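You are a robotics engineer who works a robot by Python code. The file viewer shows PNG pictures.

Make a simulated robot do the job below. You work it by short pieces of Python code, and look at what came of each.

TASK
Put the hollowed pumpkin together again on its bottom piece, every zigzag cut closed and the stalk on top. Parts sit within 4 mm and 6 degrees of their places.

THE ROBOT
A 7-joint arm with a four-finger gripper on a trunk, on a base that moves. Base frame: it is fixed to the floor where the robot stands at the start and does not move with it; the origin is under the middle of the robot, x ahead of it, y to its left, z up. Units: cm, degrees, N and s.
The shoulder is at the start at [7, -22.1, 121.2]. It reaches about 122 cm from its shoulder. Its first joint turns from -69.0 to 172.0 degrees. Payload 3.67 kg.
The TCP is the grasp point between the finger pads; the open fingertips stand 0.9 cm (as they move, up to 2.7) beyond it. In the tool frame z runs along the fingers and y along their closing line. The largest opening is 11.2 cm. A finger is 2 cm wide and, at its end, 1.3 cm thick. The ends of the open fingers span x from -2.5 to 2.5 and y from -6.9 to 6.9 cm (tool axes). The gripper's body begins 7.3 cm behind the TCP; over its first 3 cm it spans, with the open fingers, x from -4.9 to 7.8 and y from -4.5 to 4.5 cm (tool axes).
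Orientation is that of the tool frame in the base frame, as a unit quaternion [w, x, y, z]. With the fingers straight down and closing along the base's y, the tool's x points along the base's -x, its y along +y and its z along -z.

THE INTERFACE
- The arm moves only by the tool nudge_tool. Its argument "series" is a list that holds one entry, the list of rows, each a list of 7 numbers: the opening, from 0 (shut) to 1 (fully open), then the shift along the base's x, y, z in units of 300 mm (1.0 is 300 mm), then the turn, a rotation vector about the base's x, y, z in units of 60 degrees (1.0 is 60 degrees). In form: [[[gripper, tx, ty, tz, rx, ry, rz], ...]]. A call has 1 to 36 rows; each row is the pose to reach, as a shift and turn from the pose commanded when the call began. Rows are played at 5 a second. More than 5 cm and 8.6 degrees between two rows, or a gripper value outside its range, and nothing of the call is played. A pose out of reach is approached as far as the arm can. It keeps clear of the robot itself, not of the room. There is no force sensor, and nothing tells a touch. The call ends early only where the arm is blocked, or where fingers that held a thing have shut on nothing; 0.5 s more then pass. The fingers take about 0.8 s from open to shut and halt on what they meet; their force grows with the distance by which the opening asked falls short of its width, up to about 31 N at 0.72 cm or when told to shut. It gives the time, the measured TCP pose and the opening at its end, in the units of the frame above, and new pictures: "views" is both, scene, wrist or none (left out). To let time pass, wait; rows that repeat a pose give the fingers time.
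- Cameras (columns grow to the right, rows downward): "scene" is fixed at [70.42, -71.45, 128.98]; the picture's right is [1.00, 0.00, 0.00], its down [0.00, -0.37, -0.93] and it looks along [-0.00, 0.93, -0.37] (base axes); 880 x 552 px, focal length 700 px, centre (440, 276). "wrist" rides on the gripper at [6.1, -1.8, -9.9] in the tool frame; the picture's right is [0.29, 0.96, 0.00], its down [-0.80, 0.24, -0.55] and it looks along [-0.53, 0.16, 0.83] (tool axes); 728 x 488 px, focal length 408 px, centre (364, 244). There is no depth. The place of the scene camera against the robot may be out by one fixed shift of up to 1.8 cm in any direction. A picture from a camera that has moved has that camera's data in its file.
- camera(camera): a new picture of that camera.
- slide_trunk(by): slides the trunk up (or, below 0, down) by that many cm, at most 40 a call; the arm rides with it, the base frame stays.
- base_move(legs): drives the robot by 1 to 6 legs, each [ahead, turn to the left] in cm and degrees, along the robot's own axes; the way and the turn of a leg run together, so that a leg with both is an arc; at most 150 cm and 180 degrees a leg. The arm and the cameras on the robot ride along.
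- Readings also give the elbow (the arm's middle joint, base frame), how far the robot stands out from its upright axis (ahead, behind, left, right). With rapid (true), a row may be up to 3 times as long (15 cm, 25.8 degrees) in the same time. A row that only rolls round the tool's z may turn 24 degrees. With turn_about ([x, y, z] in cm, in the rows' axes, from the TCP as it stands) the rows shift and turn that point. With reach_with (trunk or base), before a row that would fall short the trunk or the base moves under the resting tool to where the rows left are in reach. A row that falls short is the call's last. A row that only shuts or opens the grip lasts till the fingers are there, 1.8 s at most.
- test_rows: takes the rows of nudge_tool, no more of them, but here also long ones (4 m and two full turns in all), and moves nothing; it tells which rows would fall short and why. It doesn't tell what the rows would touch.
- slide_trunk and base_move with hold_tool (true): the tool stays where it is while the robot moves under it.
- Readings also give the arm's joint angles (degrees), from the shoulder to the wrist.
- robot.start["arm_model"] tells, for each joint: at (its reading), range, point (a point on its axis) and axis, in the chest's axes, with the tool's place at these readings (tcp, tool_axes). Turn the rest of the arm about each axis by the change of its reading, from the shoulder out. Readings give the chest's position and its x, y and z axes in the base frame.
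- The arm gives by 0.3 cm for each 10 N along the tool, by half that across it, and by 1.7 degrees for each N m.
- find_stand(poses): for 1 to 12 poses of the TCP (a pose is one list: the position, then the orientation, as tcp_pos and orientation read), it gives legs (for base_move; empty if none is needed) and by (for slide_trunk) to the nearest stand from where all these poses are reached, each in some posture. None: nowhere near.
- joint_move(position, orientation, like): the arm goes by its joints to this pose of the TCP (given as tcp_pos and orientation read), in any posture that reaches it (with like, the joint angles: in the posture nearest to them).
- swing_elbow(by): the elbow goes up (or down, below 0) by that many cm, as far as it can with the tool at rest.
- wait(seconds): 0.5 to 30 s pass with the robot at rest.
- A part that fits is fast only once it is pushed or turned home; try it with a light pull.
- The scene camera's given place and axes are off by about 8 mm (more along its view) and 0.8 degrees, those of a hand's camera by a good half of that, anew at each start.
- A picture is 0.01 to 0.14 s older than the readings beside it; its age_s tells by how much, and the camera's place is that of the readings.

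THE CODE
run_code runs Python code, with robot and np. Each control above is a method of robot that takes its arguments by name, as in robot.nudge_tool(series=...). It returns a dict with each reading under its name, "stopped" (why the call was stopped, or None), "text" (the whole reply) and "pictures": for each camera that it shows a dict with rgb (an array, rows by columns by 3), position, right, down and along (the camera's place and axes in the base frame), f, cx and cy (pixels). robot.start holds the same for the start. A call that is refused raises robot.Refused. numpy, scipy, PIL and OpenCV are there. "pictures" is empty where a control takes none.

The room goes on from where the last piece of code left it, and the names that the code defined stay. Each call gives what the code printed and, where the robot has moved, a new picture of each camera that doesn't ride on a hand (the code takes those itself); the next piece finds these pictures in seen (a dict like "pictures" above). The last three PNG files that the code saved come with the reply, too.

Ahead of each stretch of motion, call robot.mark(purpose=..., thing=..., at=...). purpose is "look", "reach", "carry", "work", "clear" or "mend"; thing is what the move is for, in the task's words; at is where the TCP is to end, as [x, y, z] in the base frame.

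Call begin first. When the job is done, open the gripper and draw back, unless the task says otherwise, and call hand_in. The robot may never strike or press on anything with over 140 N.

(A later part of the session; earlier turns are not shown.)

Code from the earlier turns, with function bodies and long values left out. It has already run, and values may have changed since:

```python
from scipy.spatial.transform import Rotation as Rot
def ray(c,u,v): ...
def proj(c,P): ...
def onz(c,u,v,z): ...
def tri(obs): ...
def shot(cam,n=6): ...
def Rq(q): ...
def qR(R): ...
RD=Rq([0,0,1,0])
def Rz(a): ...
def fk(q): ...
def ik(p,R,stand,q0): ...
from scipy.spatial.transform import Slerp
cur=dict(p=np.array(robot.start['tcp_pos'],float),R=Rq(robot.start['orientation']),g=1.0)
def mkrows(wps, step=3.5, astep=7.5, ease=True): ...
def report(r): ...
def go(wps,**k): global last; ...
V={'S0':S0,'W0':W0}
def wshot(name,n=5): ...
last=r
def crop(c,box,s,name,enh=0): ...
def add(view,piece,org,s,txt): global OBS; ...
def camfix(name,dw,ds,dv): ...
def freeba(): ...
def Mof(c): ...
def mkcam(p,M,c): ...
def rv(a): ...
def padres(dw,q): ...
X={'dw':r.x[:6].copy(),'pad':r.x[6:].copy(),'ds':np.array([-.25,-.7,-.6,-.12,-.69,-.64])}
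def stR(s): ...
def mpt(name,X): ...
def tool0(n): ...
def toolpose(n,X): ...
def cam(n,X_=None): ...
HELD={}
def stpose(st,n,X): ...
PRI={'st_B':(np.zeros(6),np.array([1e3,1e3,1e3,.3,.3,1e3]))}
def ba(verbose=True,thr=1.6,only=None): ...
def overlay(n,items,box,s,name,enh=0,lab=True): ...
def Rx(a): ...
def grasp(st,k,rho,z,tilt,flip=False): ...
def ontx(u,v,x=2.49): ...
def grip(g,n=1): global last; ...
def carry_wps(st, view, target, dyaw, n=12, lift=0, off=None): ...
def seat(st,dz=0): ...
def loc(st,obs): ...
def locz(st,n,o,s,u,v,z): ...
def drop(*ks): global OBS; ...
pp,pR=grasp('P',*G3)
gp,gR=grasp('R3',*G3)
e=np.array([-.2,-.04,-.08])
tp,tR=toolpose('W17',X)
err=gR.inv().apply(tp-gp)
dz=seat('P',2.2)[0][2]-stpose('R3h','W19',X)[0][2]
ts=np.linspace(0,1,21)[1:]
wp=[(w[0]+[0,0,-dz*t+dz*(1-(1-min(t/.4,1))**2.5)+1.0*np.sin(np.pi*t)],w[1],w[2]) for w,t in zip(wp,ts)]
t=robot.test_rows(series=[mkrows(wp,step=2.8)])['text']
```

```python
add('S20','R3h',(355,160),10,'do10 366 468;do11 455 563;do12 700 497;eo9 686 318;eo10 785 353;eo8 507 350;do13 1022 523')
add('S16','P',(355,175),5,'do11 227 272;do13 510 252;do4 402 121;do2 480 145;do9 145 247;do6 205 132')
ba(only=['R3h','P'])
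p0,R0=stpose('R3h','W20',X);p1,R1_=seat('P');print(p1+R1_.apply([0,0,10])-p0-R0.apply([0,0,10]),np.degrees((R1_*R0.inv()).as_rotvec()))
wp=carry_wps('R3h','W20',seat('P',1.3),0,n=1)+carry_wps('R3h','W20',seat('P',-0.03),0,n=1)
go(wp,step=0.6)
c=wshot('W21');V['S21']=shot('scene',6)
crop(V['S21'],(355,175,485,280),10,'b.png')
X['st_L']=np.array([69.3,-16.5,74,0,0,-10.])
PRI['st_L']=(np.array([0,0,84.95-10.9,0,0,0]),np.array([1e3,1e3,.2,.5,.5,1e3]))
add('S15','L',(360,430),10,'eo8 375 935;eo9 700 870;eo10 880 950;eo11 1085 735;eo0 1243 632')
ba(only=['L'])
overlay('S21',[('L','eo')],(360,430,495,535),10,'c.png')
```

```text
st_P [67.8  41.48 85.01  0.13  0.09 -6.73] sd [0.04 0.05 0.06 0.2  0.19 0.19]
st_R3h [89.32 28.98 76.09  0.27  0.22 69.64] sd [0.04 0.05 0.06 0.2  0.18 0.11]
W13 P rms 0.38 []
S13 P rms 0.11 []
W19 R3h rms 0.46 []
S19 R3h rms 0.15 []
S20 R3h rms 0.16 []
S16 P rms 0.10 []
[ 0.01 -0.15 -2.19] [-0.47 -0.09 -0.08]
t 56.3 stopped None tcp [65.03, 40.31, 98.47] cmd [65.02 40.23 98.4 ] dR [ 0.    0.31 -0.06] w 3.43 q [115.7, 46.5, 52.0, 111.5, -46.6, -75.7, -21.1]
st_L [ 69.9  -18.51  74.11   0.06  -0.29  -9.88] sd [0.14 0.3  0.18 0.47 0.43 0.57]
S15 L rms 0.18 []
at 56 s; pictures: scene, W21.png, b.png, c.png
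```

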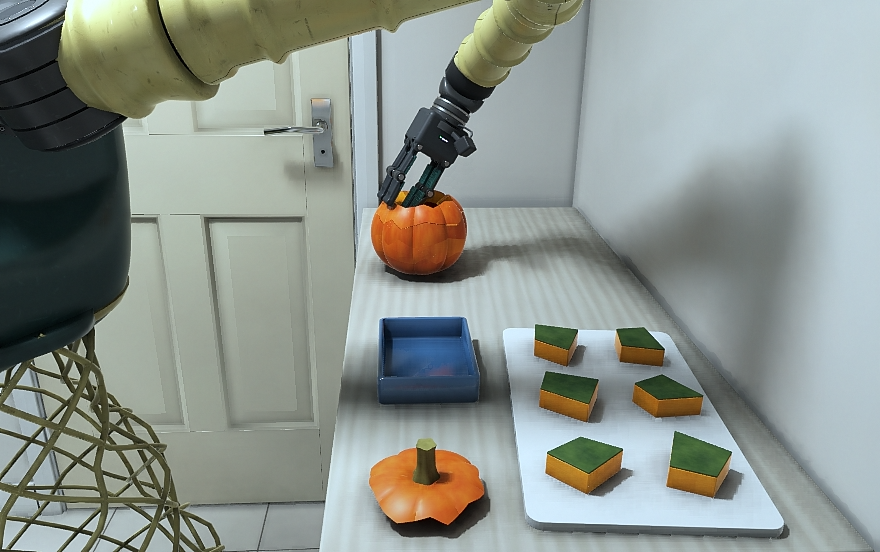

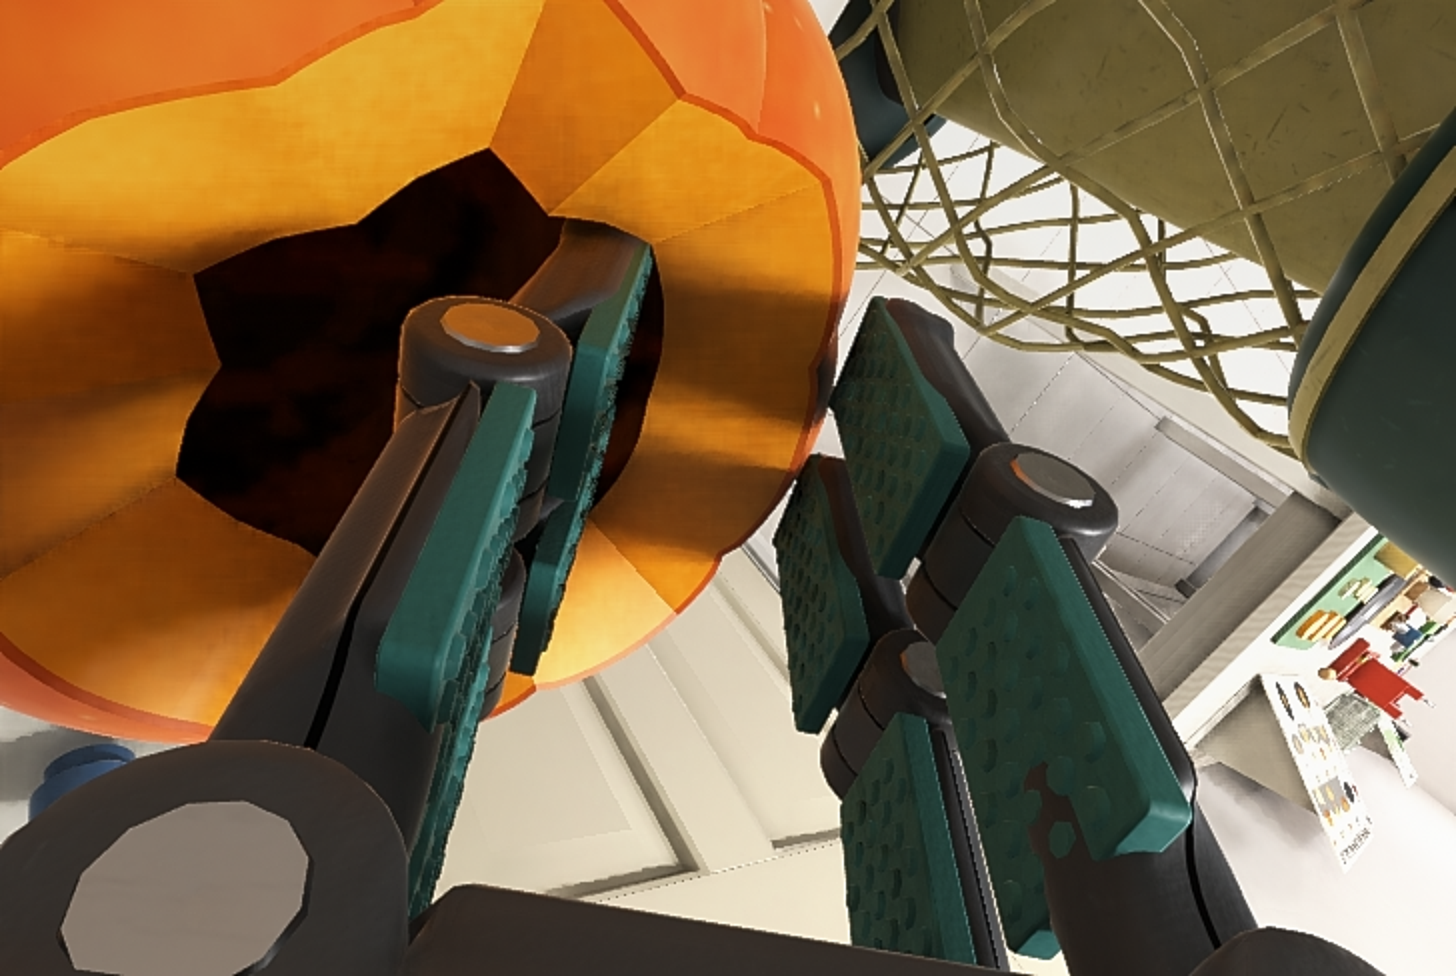

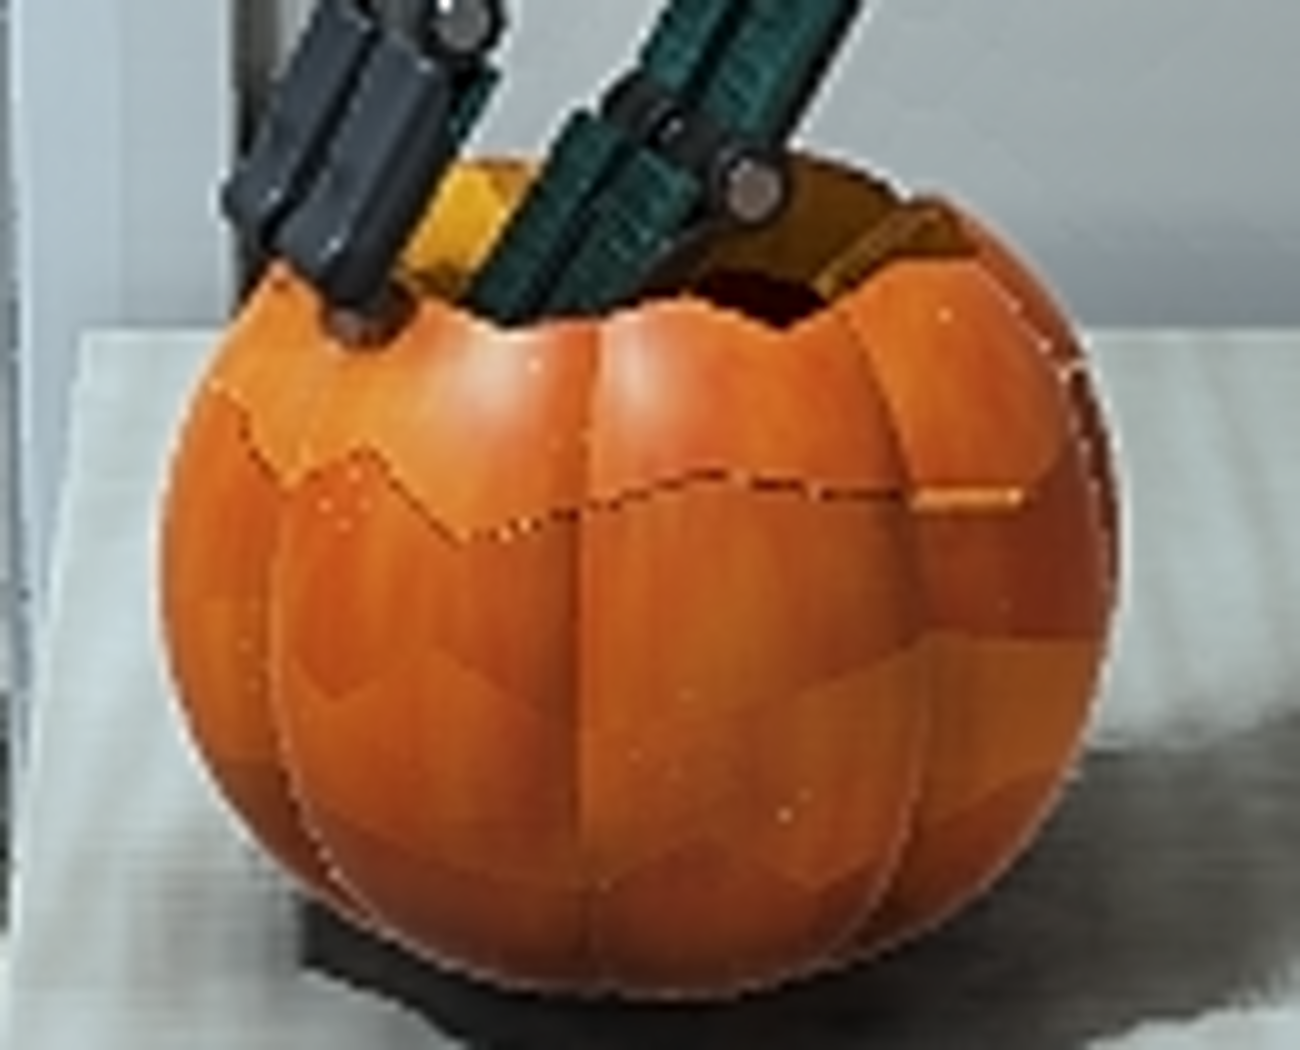

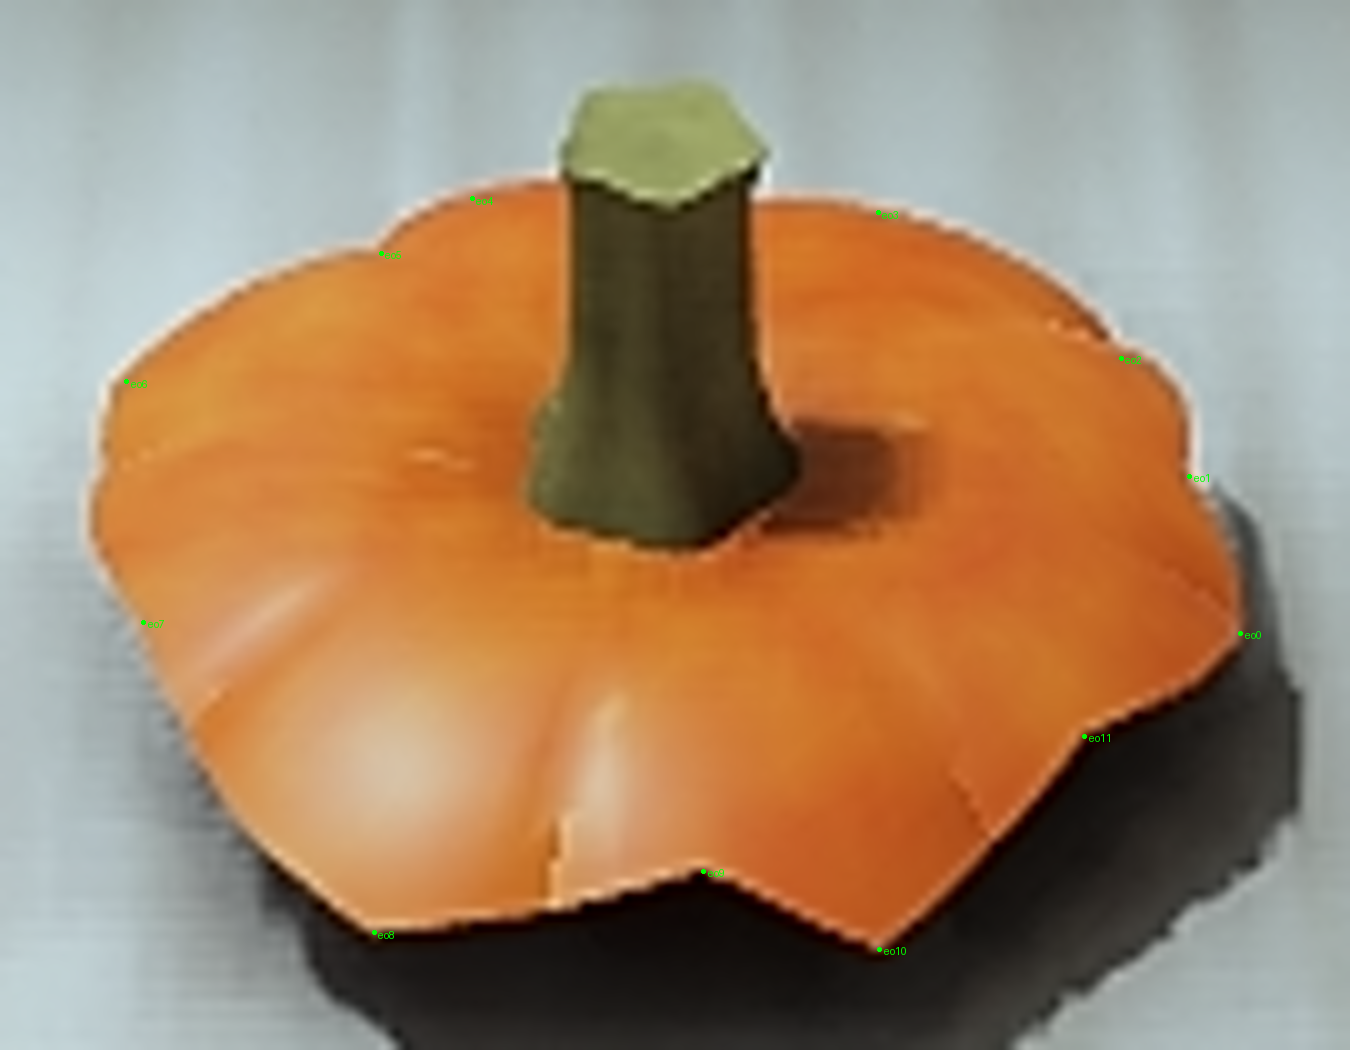

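```python
up=cur['p']-cur['R'].apply([0,0,5.5])
robot.mark(purpose='clear',thing='third pumpkin ring',at=[float(x) for x in up])
grip(0.41,4)
c=wshot('W22');V['S22']=shot('scene',6)
overlay('W22',[('P','ei eo')],(0,0,728,488),2,'W22.png',1,lab=False)
crop(V['S22'],(355,175,485,280),10,'b.png')
add('S15','L',(360,430),10,'eo1 1190 476;eo5 380 250')
ba(only=['L'])
sc=cam('S15');d=ray(sc,426.06,443.9);top=sc['position']+d*(X['st_L'][1]-sc['position'][1])/d[1];print('stalk top',top)
d=ray(sc,426.3,477.5);print('stalk base',sc['position']+d*(X['st_L'][1]-sc['position'][1])/d[1])
gR=Rz(112.5)*RD;gp=X['st_L'][:3]+[0,0,17.3];pre=gp+[0,0,7]
sl=Slerp([0,1],Rot.concatenate([cur['R'],gR]))
wp=[(up,cur['R'],.41),([70.5,39,105.5],sl(.08),.41),([75,22,105],sl(.45),.41),([76.5,3,103],sl(.85),.41),([73.5,-11,100.5],sl(1),.41),(pre,gR,.41)]
print(up,len(mkrows(wp)),robot.test_rows(series=[mkrows(wp)])['text'])
```

```text
t 57.6 stopped None tcp [64.98, 40.28, 98.48] cmd [65.02 40.23 98.4 ] dR [ 0.02  0.13 -0.14] w 4.58 q [115.8, 46.5, 52.0, 111.6, -46.7, -75.6, -21.0]
st_L [ 69.88 -18.51  74.13   0.16  -0.21  -9.86] sd [0.11 0.26 0.16 0.34 0.36 0.3 ]
S15 L rms 0.16 []
stalk top [ 69.8  -18.51  90.86]
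stalk base [ 69.85 -18.51  87.13]
[ 67.72  41.36 103.05] 21 every row is in reach
at 58 s; pictures: scene, W22.png, b.png
```

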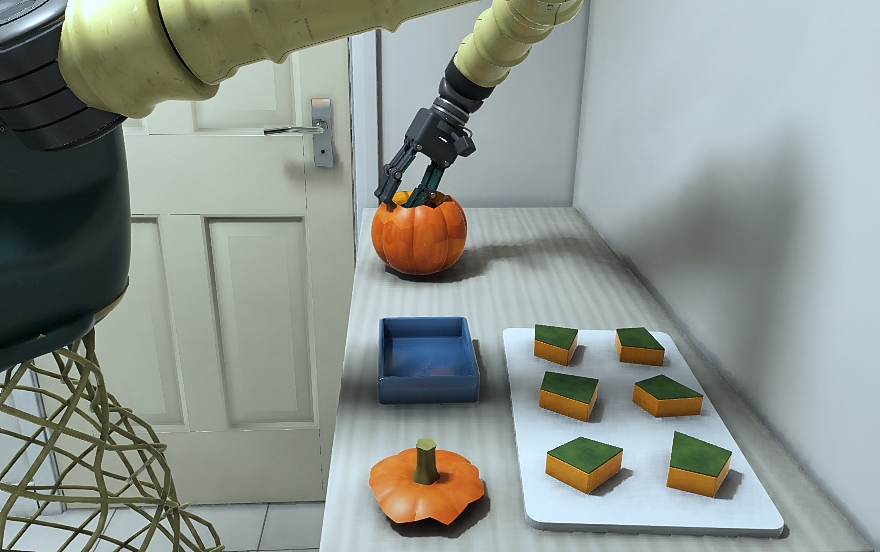

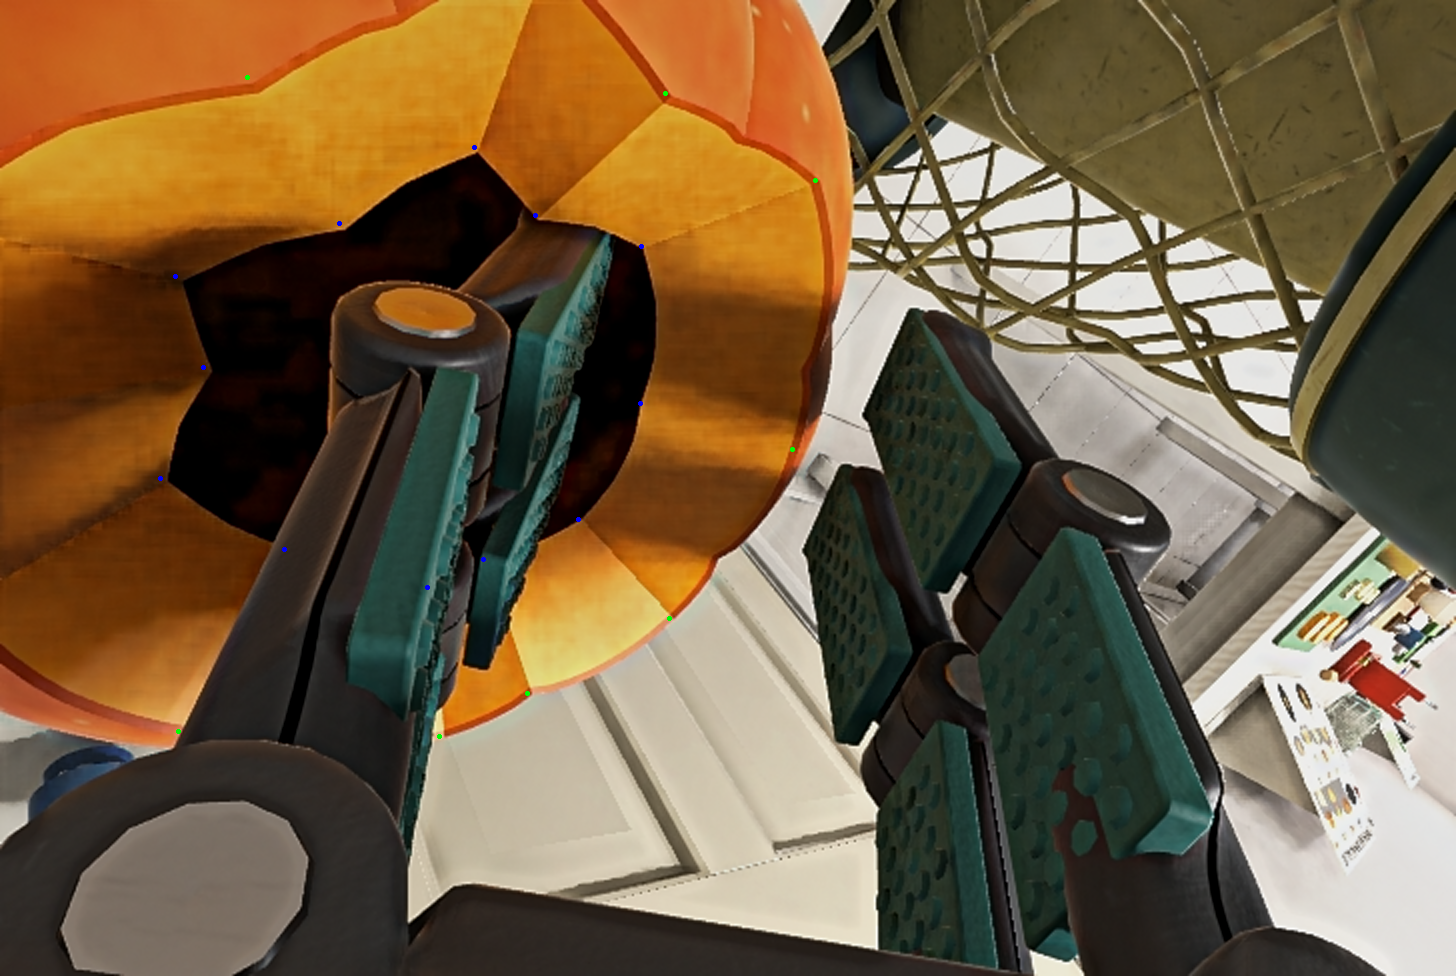

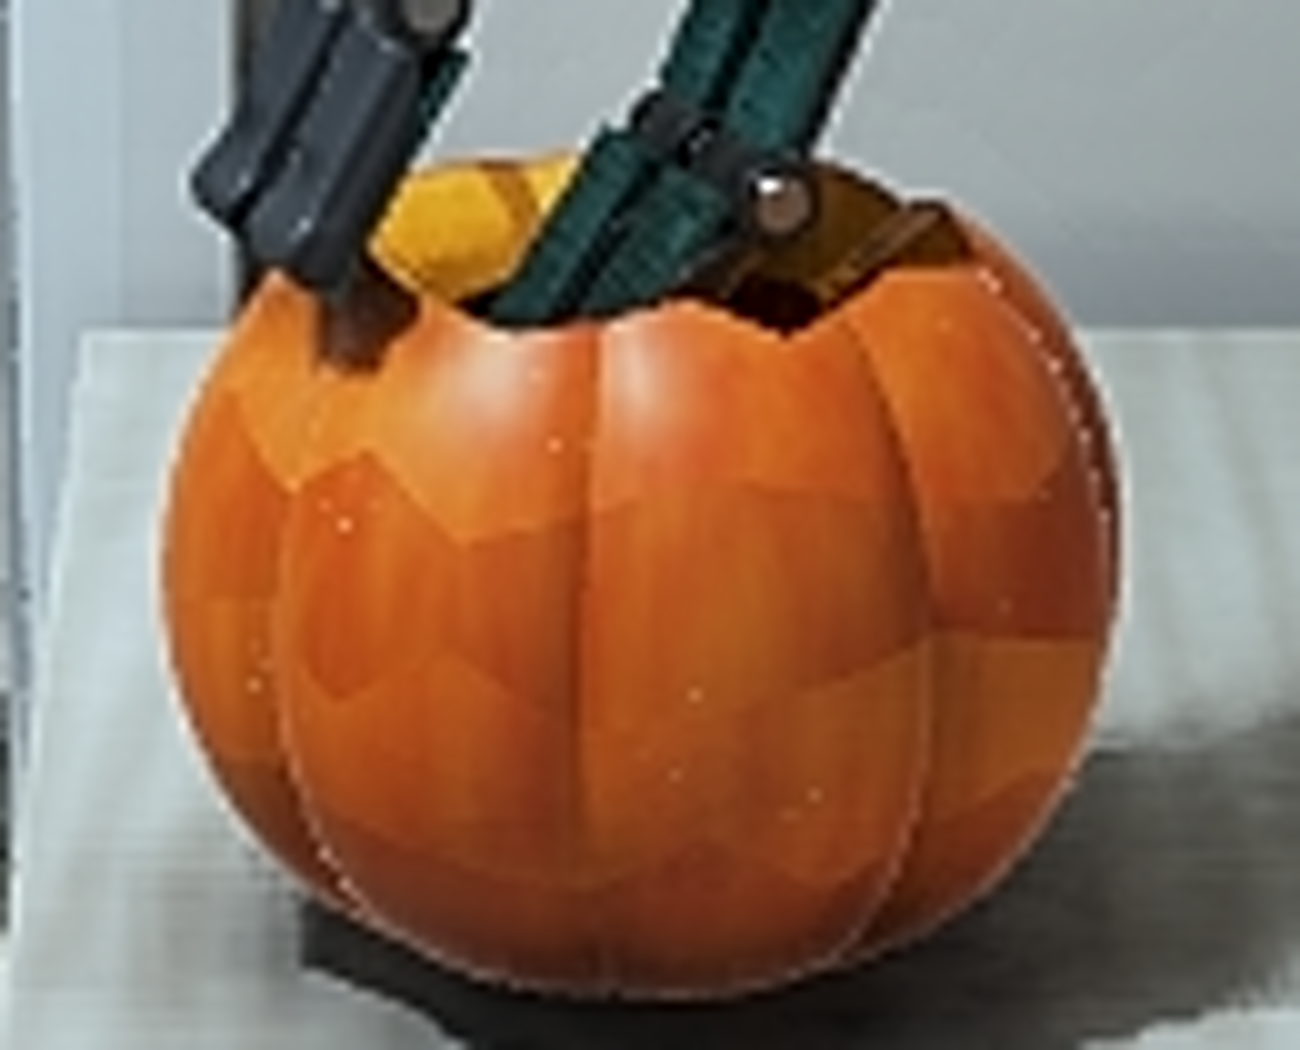

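```python
def mkrows(wps,step=3.5,astep=7.5,ease=True):
    P=[cur['p']]+[np.array(w[0],float) for w in wps];RR=[cur['R']]+[w[1] for w in wps];G=[cur['g']]+[w[2] for w in wps]
    L=[max(np.linalg.norm(P[i+1]-P[i])/(wps[i][3] if len(wps[i])>3 else step),np.degrees((RR[i+1]*RR[i].inv()).magnitude())/astep,1e-3) for i in range(len(wps))]
    S=np.r_[0,np.cumsum(L)];n=max(1,int(np.ceil(S[-1]+(1.0 if ease else 0))));wt=np.ones(n)
    if ease and n>=3: wt[0]=wt[-1]=0.5
    ss=np.cumsum(wt)/wt.sum()*S[-1];sl=Slerp(S,Rot.concatenate(RR));rows=[]
    for s in ss:
        s=min(s,S[-1]);p=np.array([np.interp(s,S,np.array(P)[:,k]) for k in range(3)]);R=sl(s);g=np.interp(s,S,G)
        rows.append([float(g)]+[float(x) for x in (p-cur['p'])/30]+[float(x) for x in np.degrees((R*cur['R'].inv()).as_rotvec())/60])
    return rows
gp=X['st_L'][:3]+[0,0,17.0];pre=gp+[0,0,7]
wp=[(cur['p']+cur['R'].apply([-.15,0,-.8]),cur['R'],.41,0.8),(cur['p']+cur['R'].apply([-.15,0,-3]),cur['R'],.41,1.2),(cur['p']+cur['R'].apply([-.15,0,-5.5]),cur['R'],.41,2.0),
([70.5,39,105.5],sl(.08),.41,3.0),([75,22,105],sl(.45),.41,4.0),([76.5,3,103],sl(.85),.41,4.0),([73.5,-11,100.5],sl(1),.41,3.8),(pre,gR,.41,2.8)]
t=robot.test_rows(series=[mkrows(wp)])['text'];print(t)
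if t.startswith('every row'):
    robot.mark(purpose='reach',thing='pumpkin lid with the stalk',at=[float(x) for x in gp])
    go(wp);c=wshot('W23');V['S23']=shot('scene',6)
    overlay('W23',[('L','eo')],(0,0,728,488),2,'W23.png',1)
```

```text
every row is in reach
t 62.6 stopped None tcp [69.88, -18.53, 98.28] cmd [ 69.88 -18.51  98.13] dR [ 0.32  0.06 -0.07] w 4.58 q [99.0, 136.9, 85.9, 138.2, -92.6, -96.2, -65.5]
at 63 s; pictures: scene, W23.png
```

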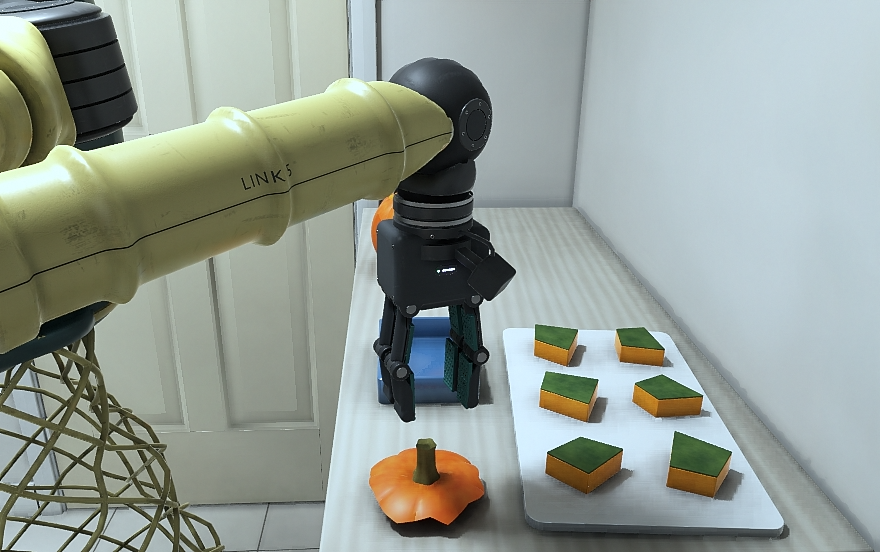

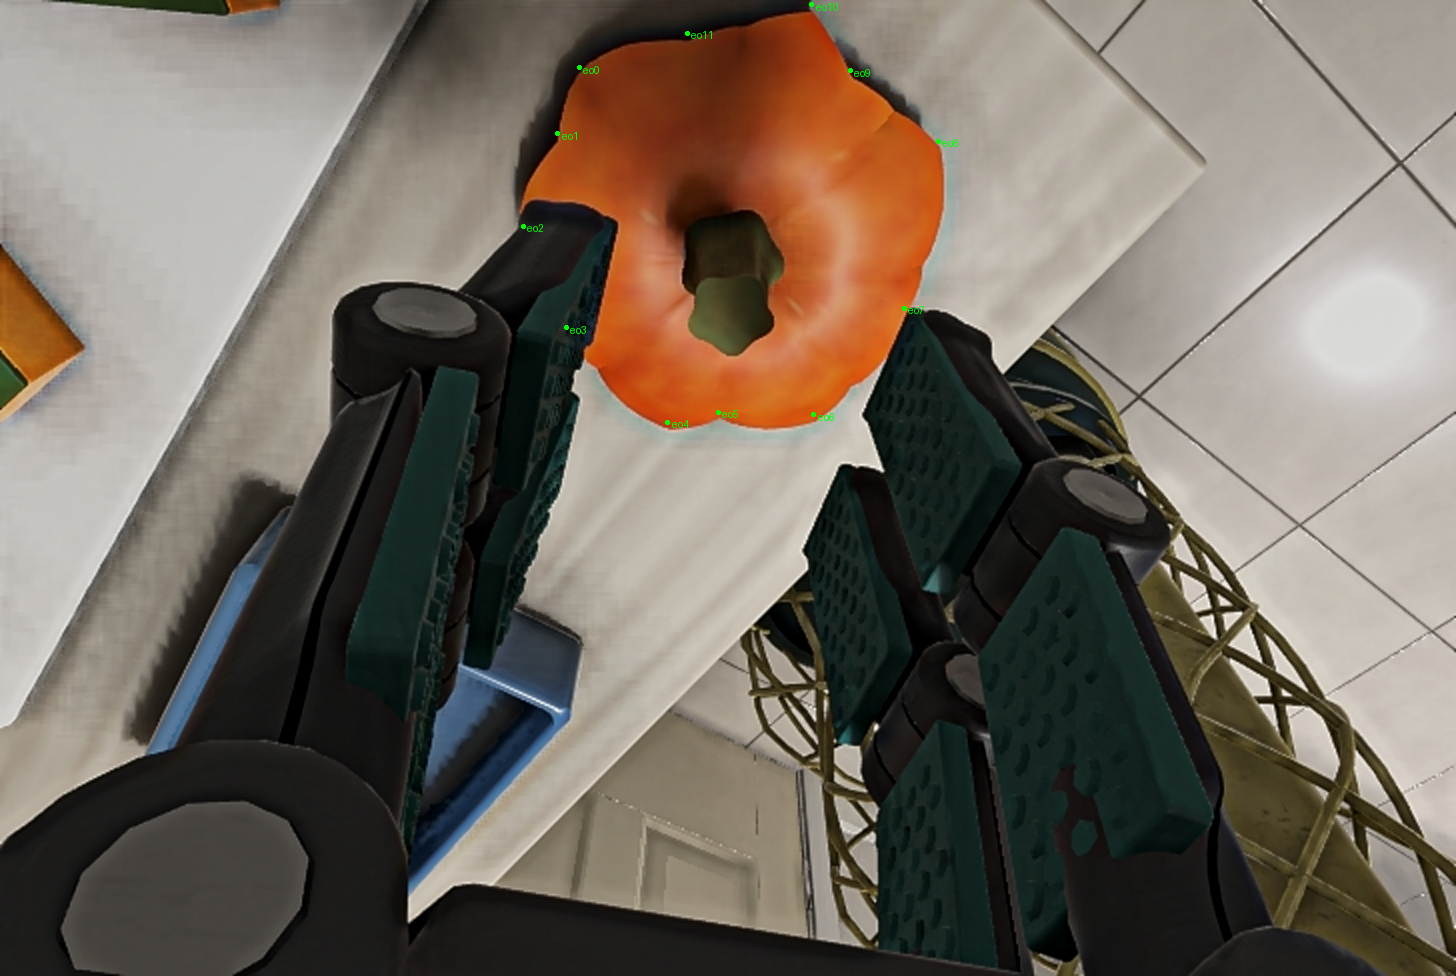

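```python
print(last['elbow'])
add('W23','L',(0,0),2,'eo10 812 11;eo9 852 78;eo8 940 148;eo0 580 74;eo1 559 140;eo4 668 429;eo5 719 419;eo11 688 40')
ba(only=['L'])
top=tri([(cam('S15'),426.06,443.9),(cam('W23'),731/2,313/2)]);print(top)
gp=np.r_[top[0][:2]*.5+X['st_L'][:2]*.5,X['st_L'][2]+17.0]
e=cur['p']-toolpose('W23',X)[0];print(gp,e)
go([(gp+e,gR,.41)],step=2.2)
grip(0.0,3)
c=wshot('W24');V['S24']=shot('scene',6)
overlay('W24',[('L','eo')],(0,0,728,488),2,'W24.png',1)
overlay('S24',[('L','eo')],(360,420,495,535),9,'c.png')
```

```text
[34.38, -51.07, 115.09]
st_L [ 69.79 -18.44  74.21   0.22  -0.1   -9.92] sd [0.09 0.09 0.09 0.3  0.33 0.16]
S15 L rms 0.17 []
W23 L rms 0.24 []
(array([ 69.75, -18.53,  90.97]), [array([0.1, 0. ]), array([0.1, 0.2])])
[ 69.77 -18.48  91.21] [-0.14  0.16 -0.1 ]
t 63.9 stopped None tcp [69.6, -18.19, 91.12] cmd [ 69.62 -18.32  91.12] dR [ 0.32  0.06 -0.07] w 4.58 q [99.3, 137.3, 75.3, 137.8, -100.6, -89.3, -65.6]
t 65.5 stopped None tcp [69.61, -18.22, 91.15] cmd [ 69.62 -18.32  91.12] dR [-0.25  0.03 -0.07] w 1.4 q [99.1, 137.1, 75.3, 137.9, -100.8, -89.5, -65.3]
at 66 s; pictures: scene, W24.png, c.png
```

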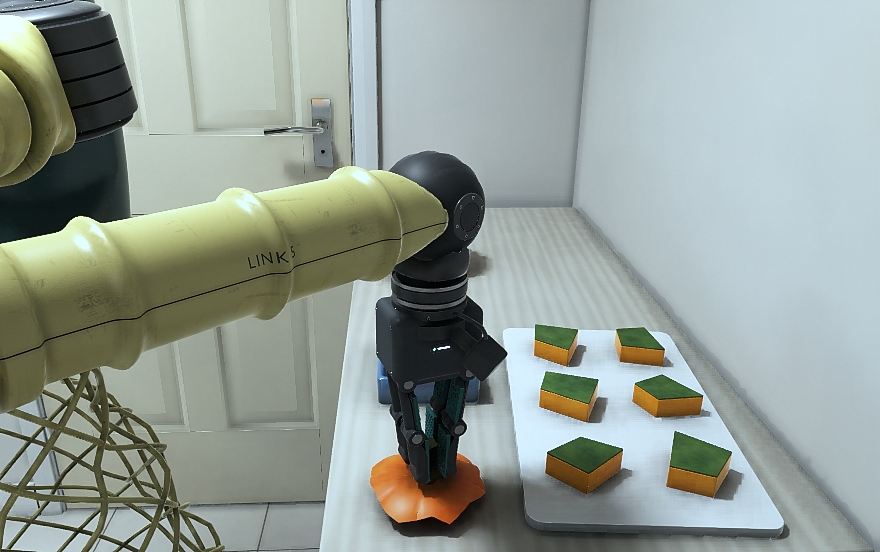

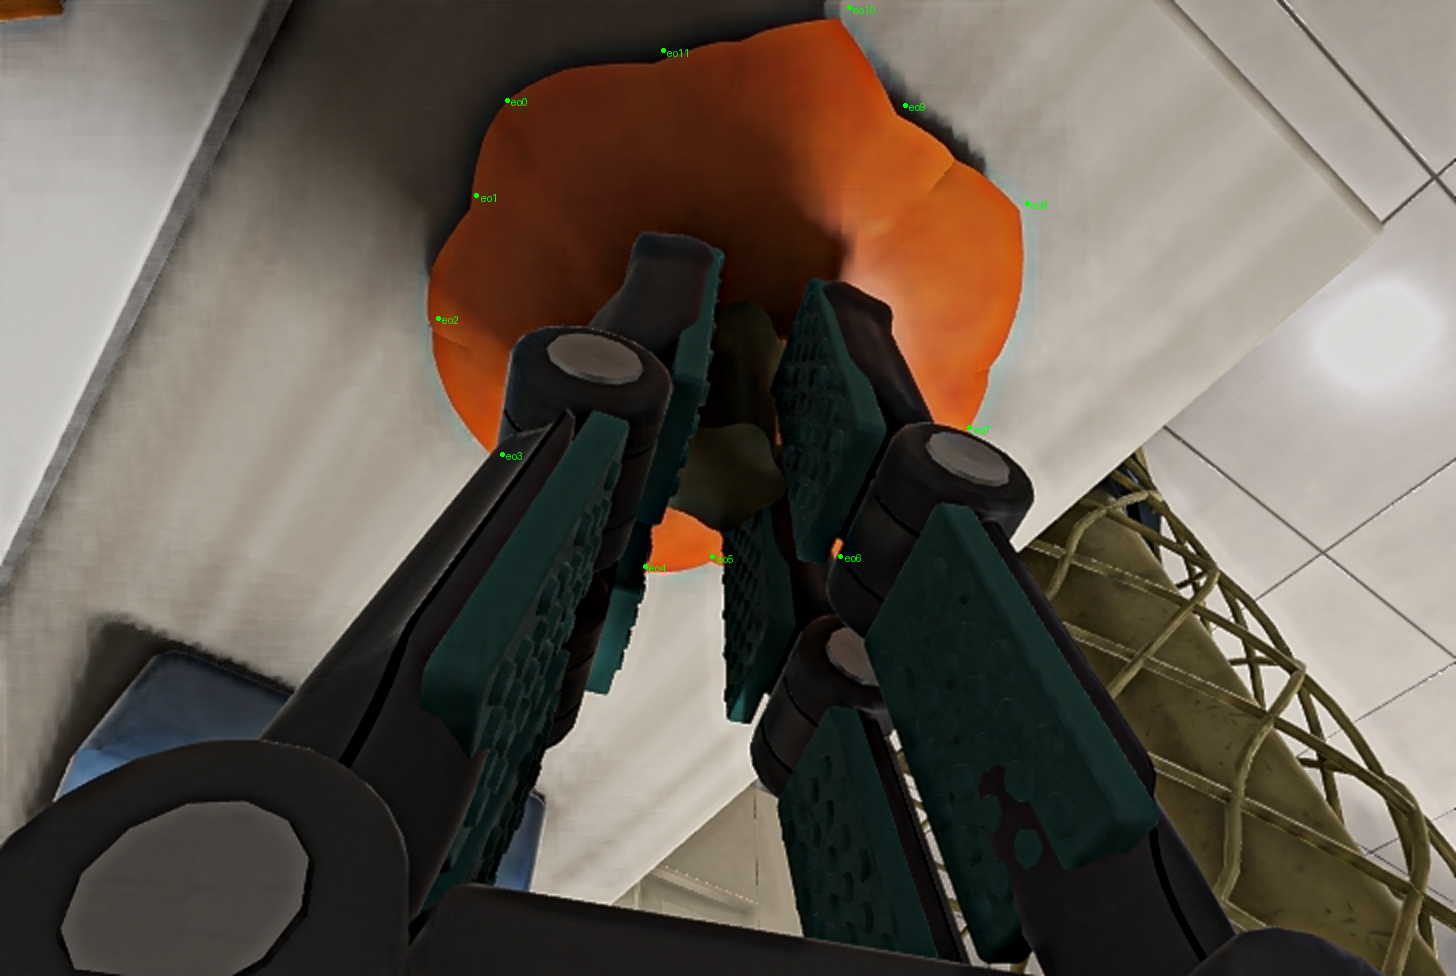

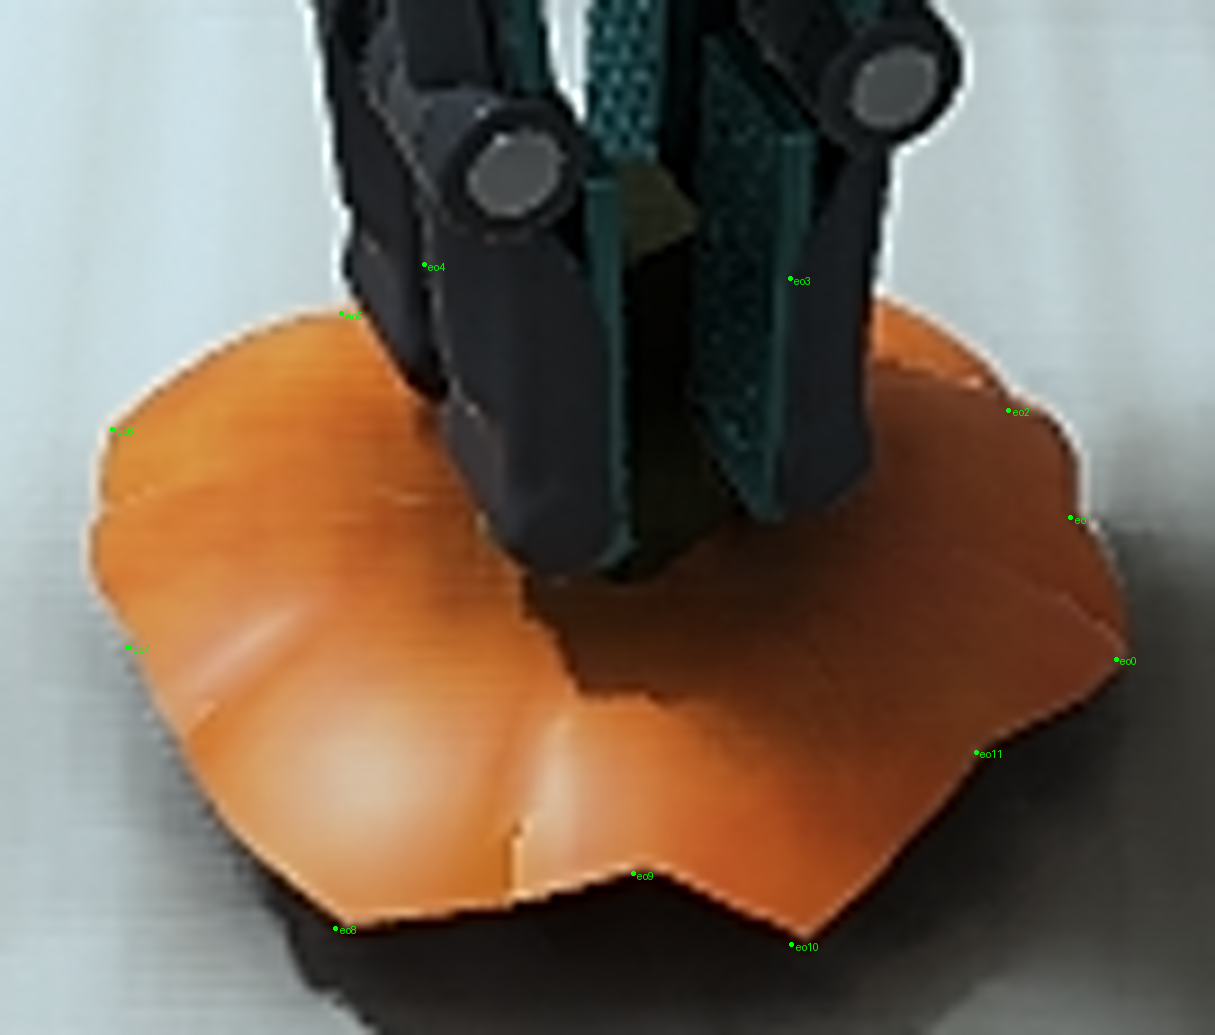

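```python
HELD['Lh']=toolpose('W24',X);X['st_Lh']=X['st_L'].copy()
add('W24','Lh',(0,0),2,'eo10 839 19;eo9 898 115;eo8 1020 210;eo0 500 110;eo1 470 208;eo11 657 62')
add('S24','Lh',(360,420),9,'eo8 348 927;eo9 645 868;eo10 806 938;eo11 985 746;eo0 1128 652')
ba(only=['Lh'])
fin=carry_wps('Lh','W24',seat('P',3.0),3,n=1)[0]
sl=Slerp([0,1],Rot.concatenate([cur['R'],fin[1]]))
wp=[(cur['p']+[0,0,3],cur['R'],0,2.0),([71.5,-15,99],sl(.1),0,3.0),([76,-3,104],sl(.3),0,3.6),([75.5,14,106],sl(.6),0,3.8),([70.5,33,106.3],sl(.9),0,3.6),(fin[0],fin[1],0,2.6)]
t=robot.test_rows(series=[mkrows(wp)])['text'];print(t,fin[0])
if t.startswith('every row'):
    robot.mark(purpose='carry',thing='pumpkin lid with the stalk',at=[float(x) for x in fin[0]-[0,0,3]])
    go(wp);c=wshot('W25');V['S25']=shot('scene',6)
    overlay('W25',[('Lh','eo'),('P','eo do')],(0,0,728,488),2,'W25.png',1)
    overlay('S25',[('Lh','eo'),('P','eo do')],(355,155,485,280),9,'b.png',lab=False)
```

```text
st_Lh [ 69.87 -18.25  74.25   0.29  -0.56  -9.67] sd [0.14 0.21 0.1  0.95 0.64 0.17]
W24 Lh rms 0.44 []
S24 Lh rms 0.17 []
every row is in reach [ 67.68  41.5  104.92]
t 70.4 stopped None tcp [67.81, 41.52, 104.89] cmd [ 67.68  41.5  104.92] dR [-0.07 -0.05  0.19] w 1.4 q [98.5, 54.3, 87.1, 122.4, -83.0, -90.7, -2.3]
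at 70 s; pictures: scene, W25.png, b.png
```

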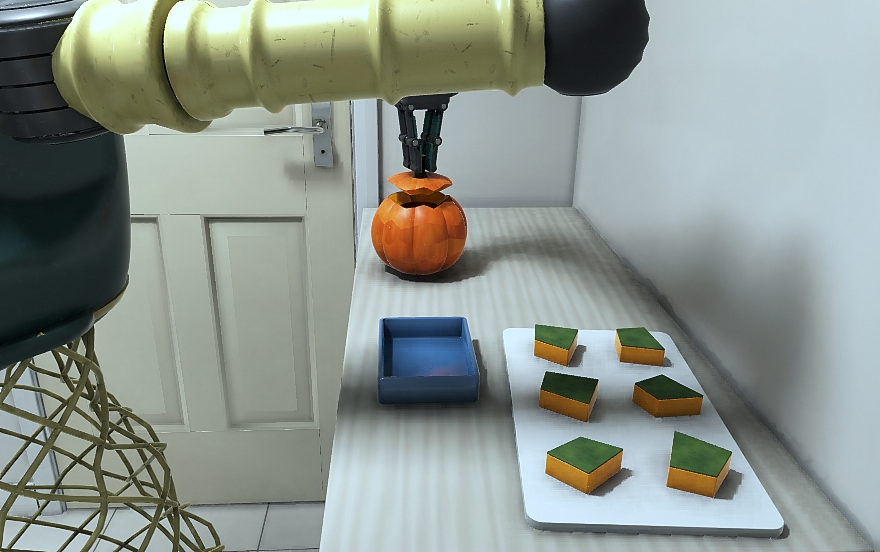

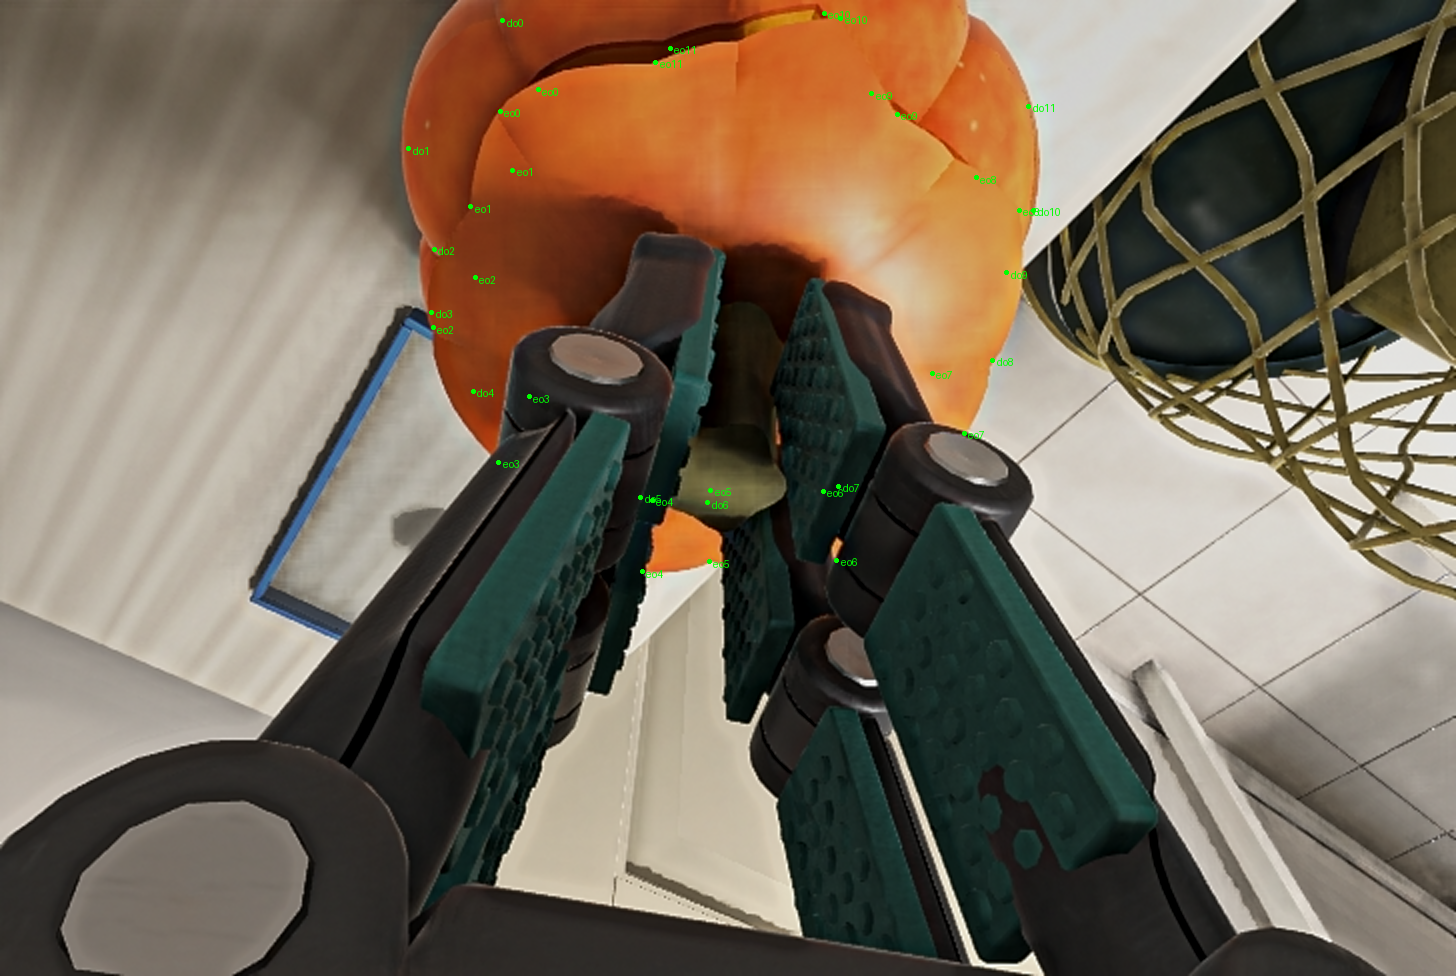

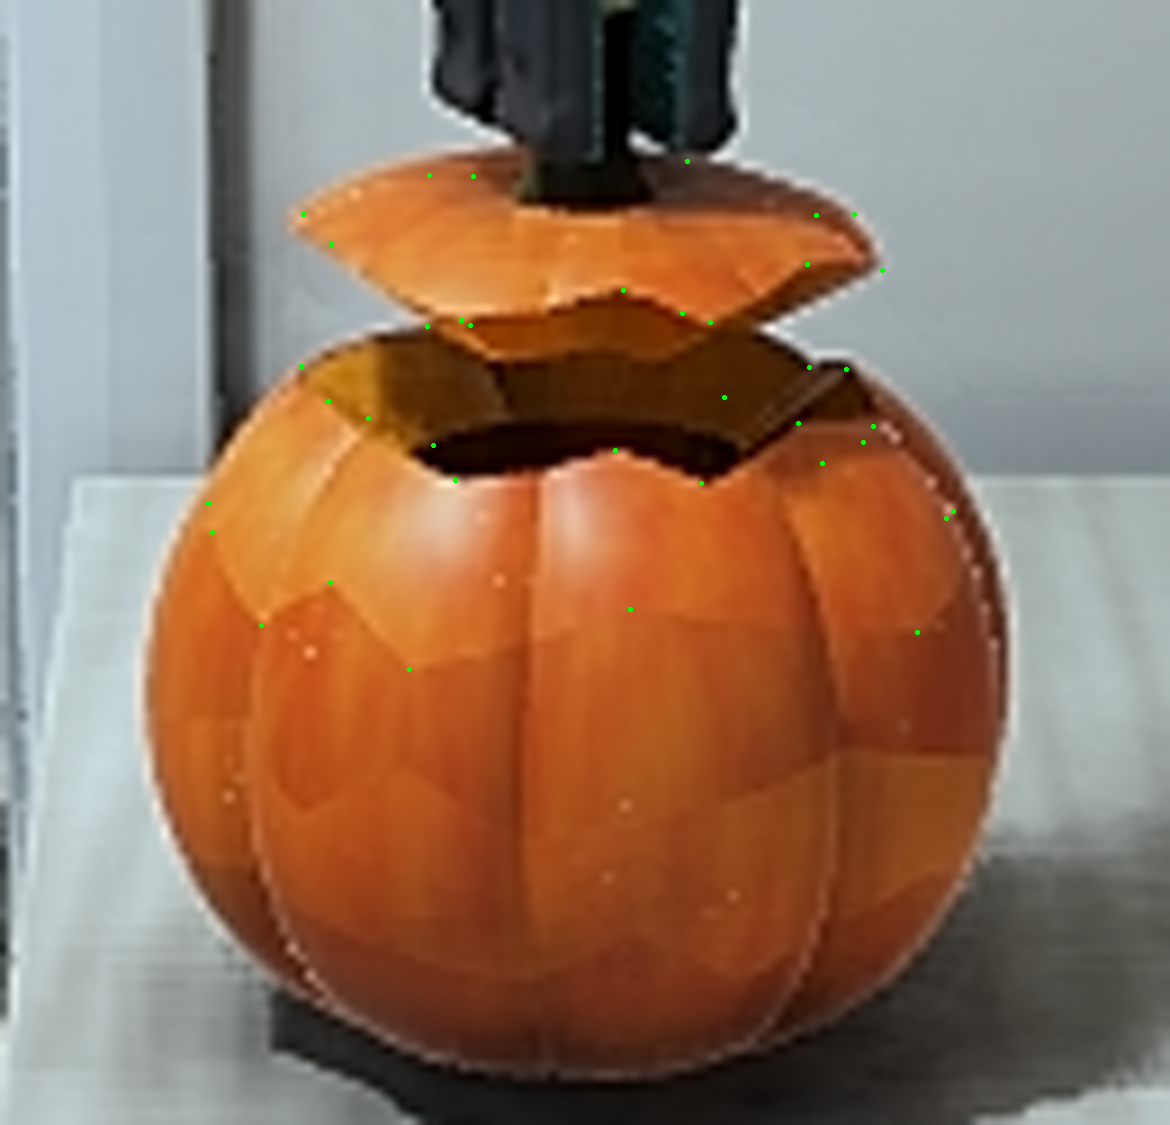

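```python
add('W25','P',(0,0),2,'eo10 819 6;eo11 668 41')
add('S25','P',(355,155),9,'eo8 457 481;eo9 617 451;eo10 704 485')
add('S25','Lh',(355,155),9,'eo8 457 320;eo9 619 291;eo10 706 323;eo0 879 268')
add('W22','P',(0,0),2,'ei0 183 281;ei1 210 372;ei2 168 481;ei11 344 229;ei10 475 153;ei9 537 219;eo9 664 99;eo8 816 181;ei8 643 247;ei6 581 520;eo6 671 618;eo5 530 692;eo11 255 85')
ba(only=['Lh','P'])
p0,R0=stpose('Lh','W25',X);p1,R1_=seat('P');print(p1+R1_.apply([0,0,12])-p0-R0.apply([0,0,12]),np.degrees((R1_*R0.inv()).as_rotvec()))
wp=carry_wps('Lh','W25',seat('P',1.6),0,n=1)+carry_wps('Lh','W25',seat('P',-0.03),0,n=1)
go(wp,step=0.8)
c=wshot('W26');V['S26']=shot('scene',6)
crop(V['S26'],(355,165,485,280),10,'b.png')
```

```text
st_Lh [ 69.86 -18.19  74.3    0.55  -0.52  -9.72] sd [0.13 0.19 0.09 0.86 0.58 0.17]
st_P [67.81 41.5  85.03  0.19  0.12 -6.62] sd [0.03 0.04 0.05 0.14 0.13 0.11]
W13 P rms 0.41 []
S13 P rms 0.14 []
S16 P rms 0.12 []
W24 Lh rms 0.46 []
S24 Lh rms 0.18 []
W25 P rms 0.64 []
S25 P rms 0.08 []
S25 Lh rms 0.10 []
W22 P rms 0.40 []
[ 0.    0.01 -3.  ] [-0.31 -0.   -0.13]
t 71.9 stopped None tcp [67.83, 41.47, 102.08] cmd [ 67.69  41.54 101.89] dR [ 0.4  -0.01 -0.35] w 1.4 q [96.8, 54.4, 85.7, 122.7, -85.3, -88.9, -1.5]
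at 72 s; pictures: scene, W26.png, b.png
```

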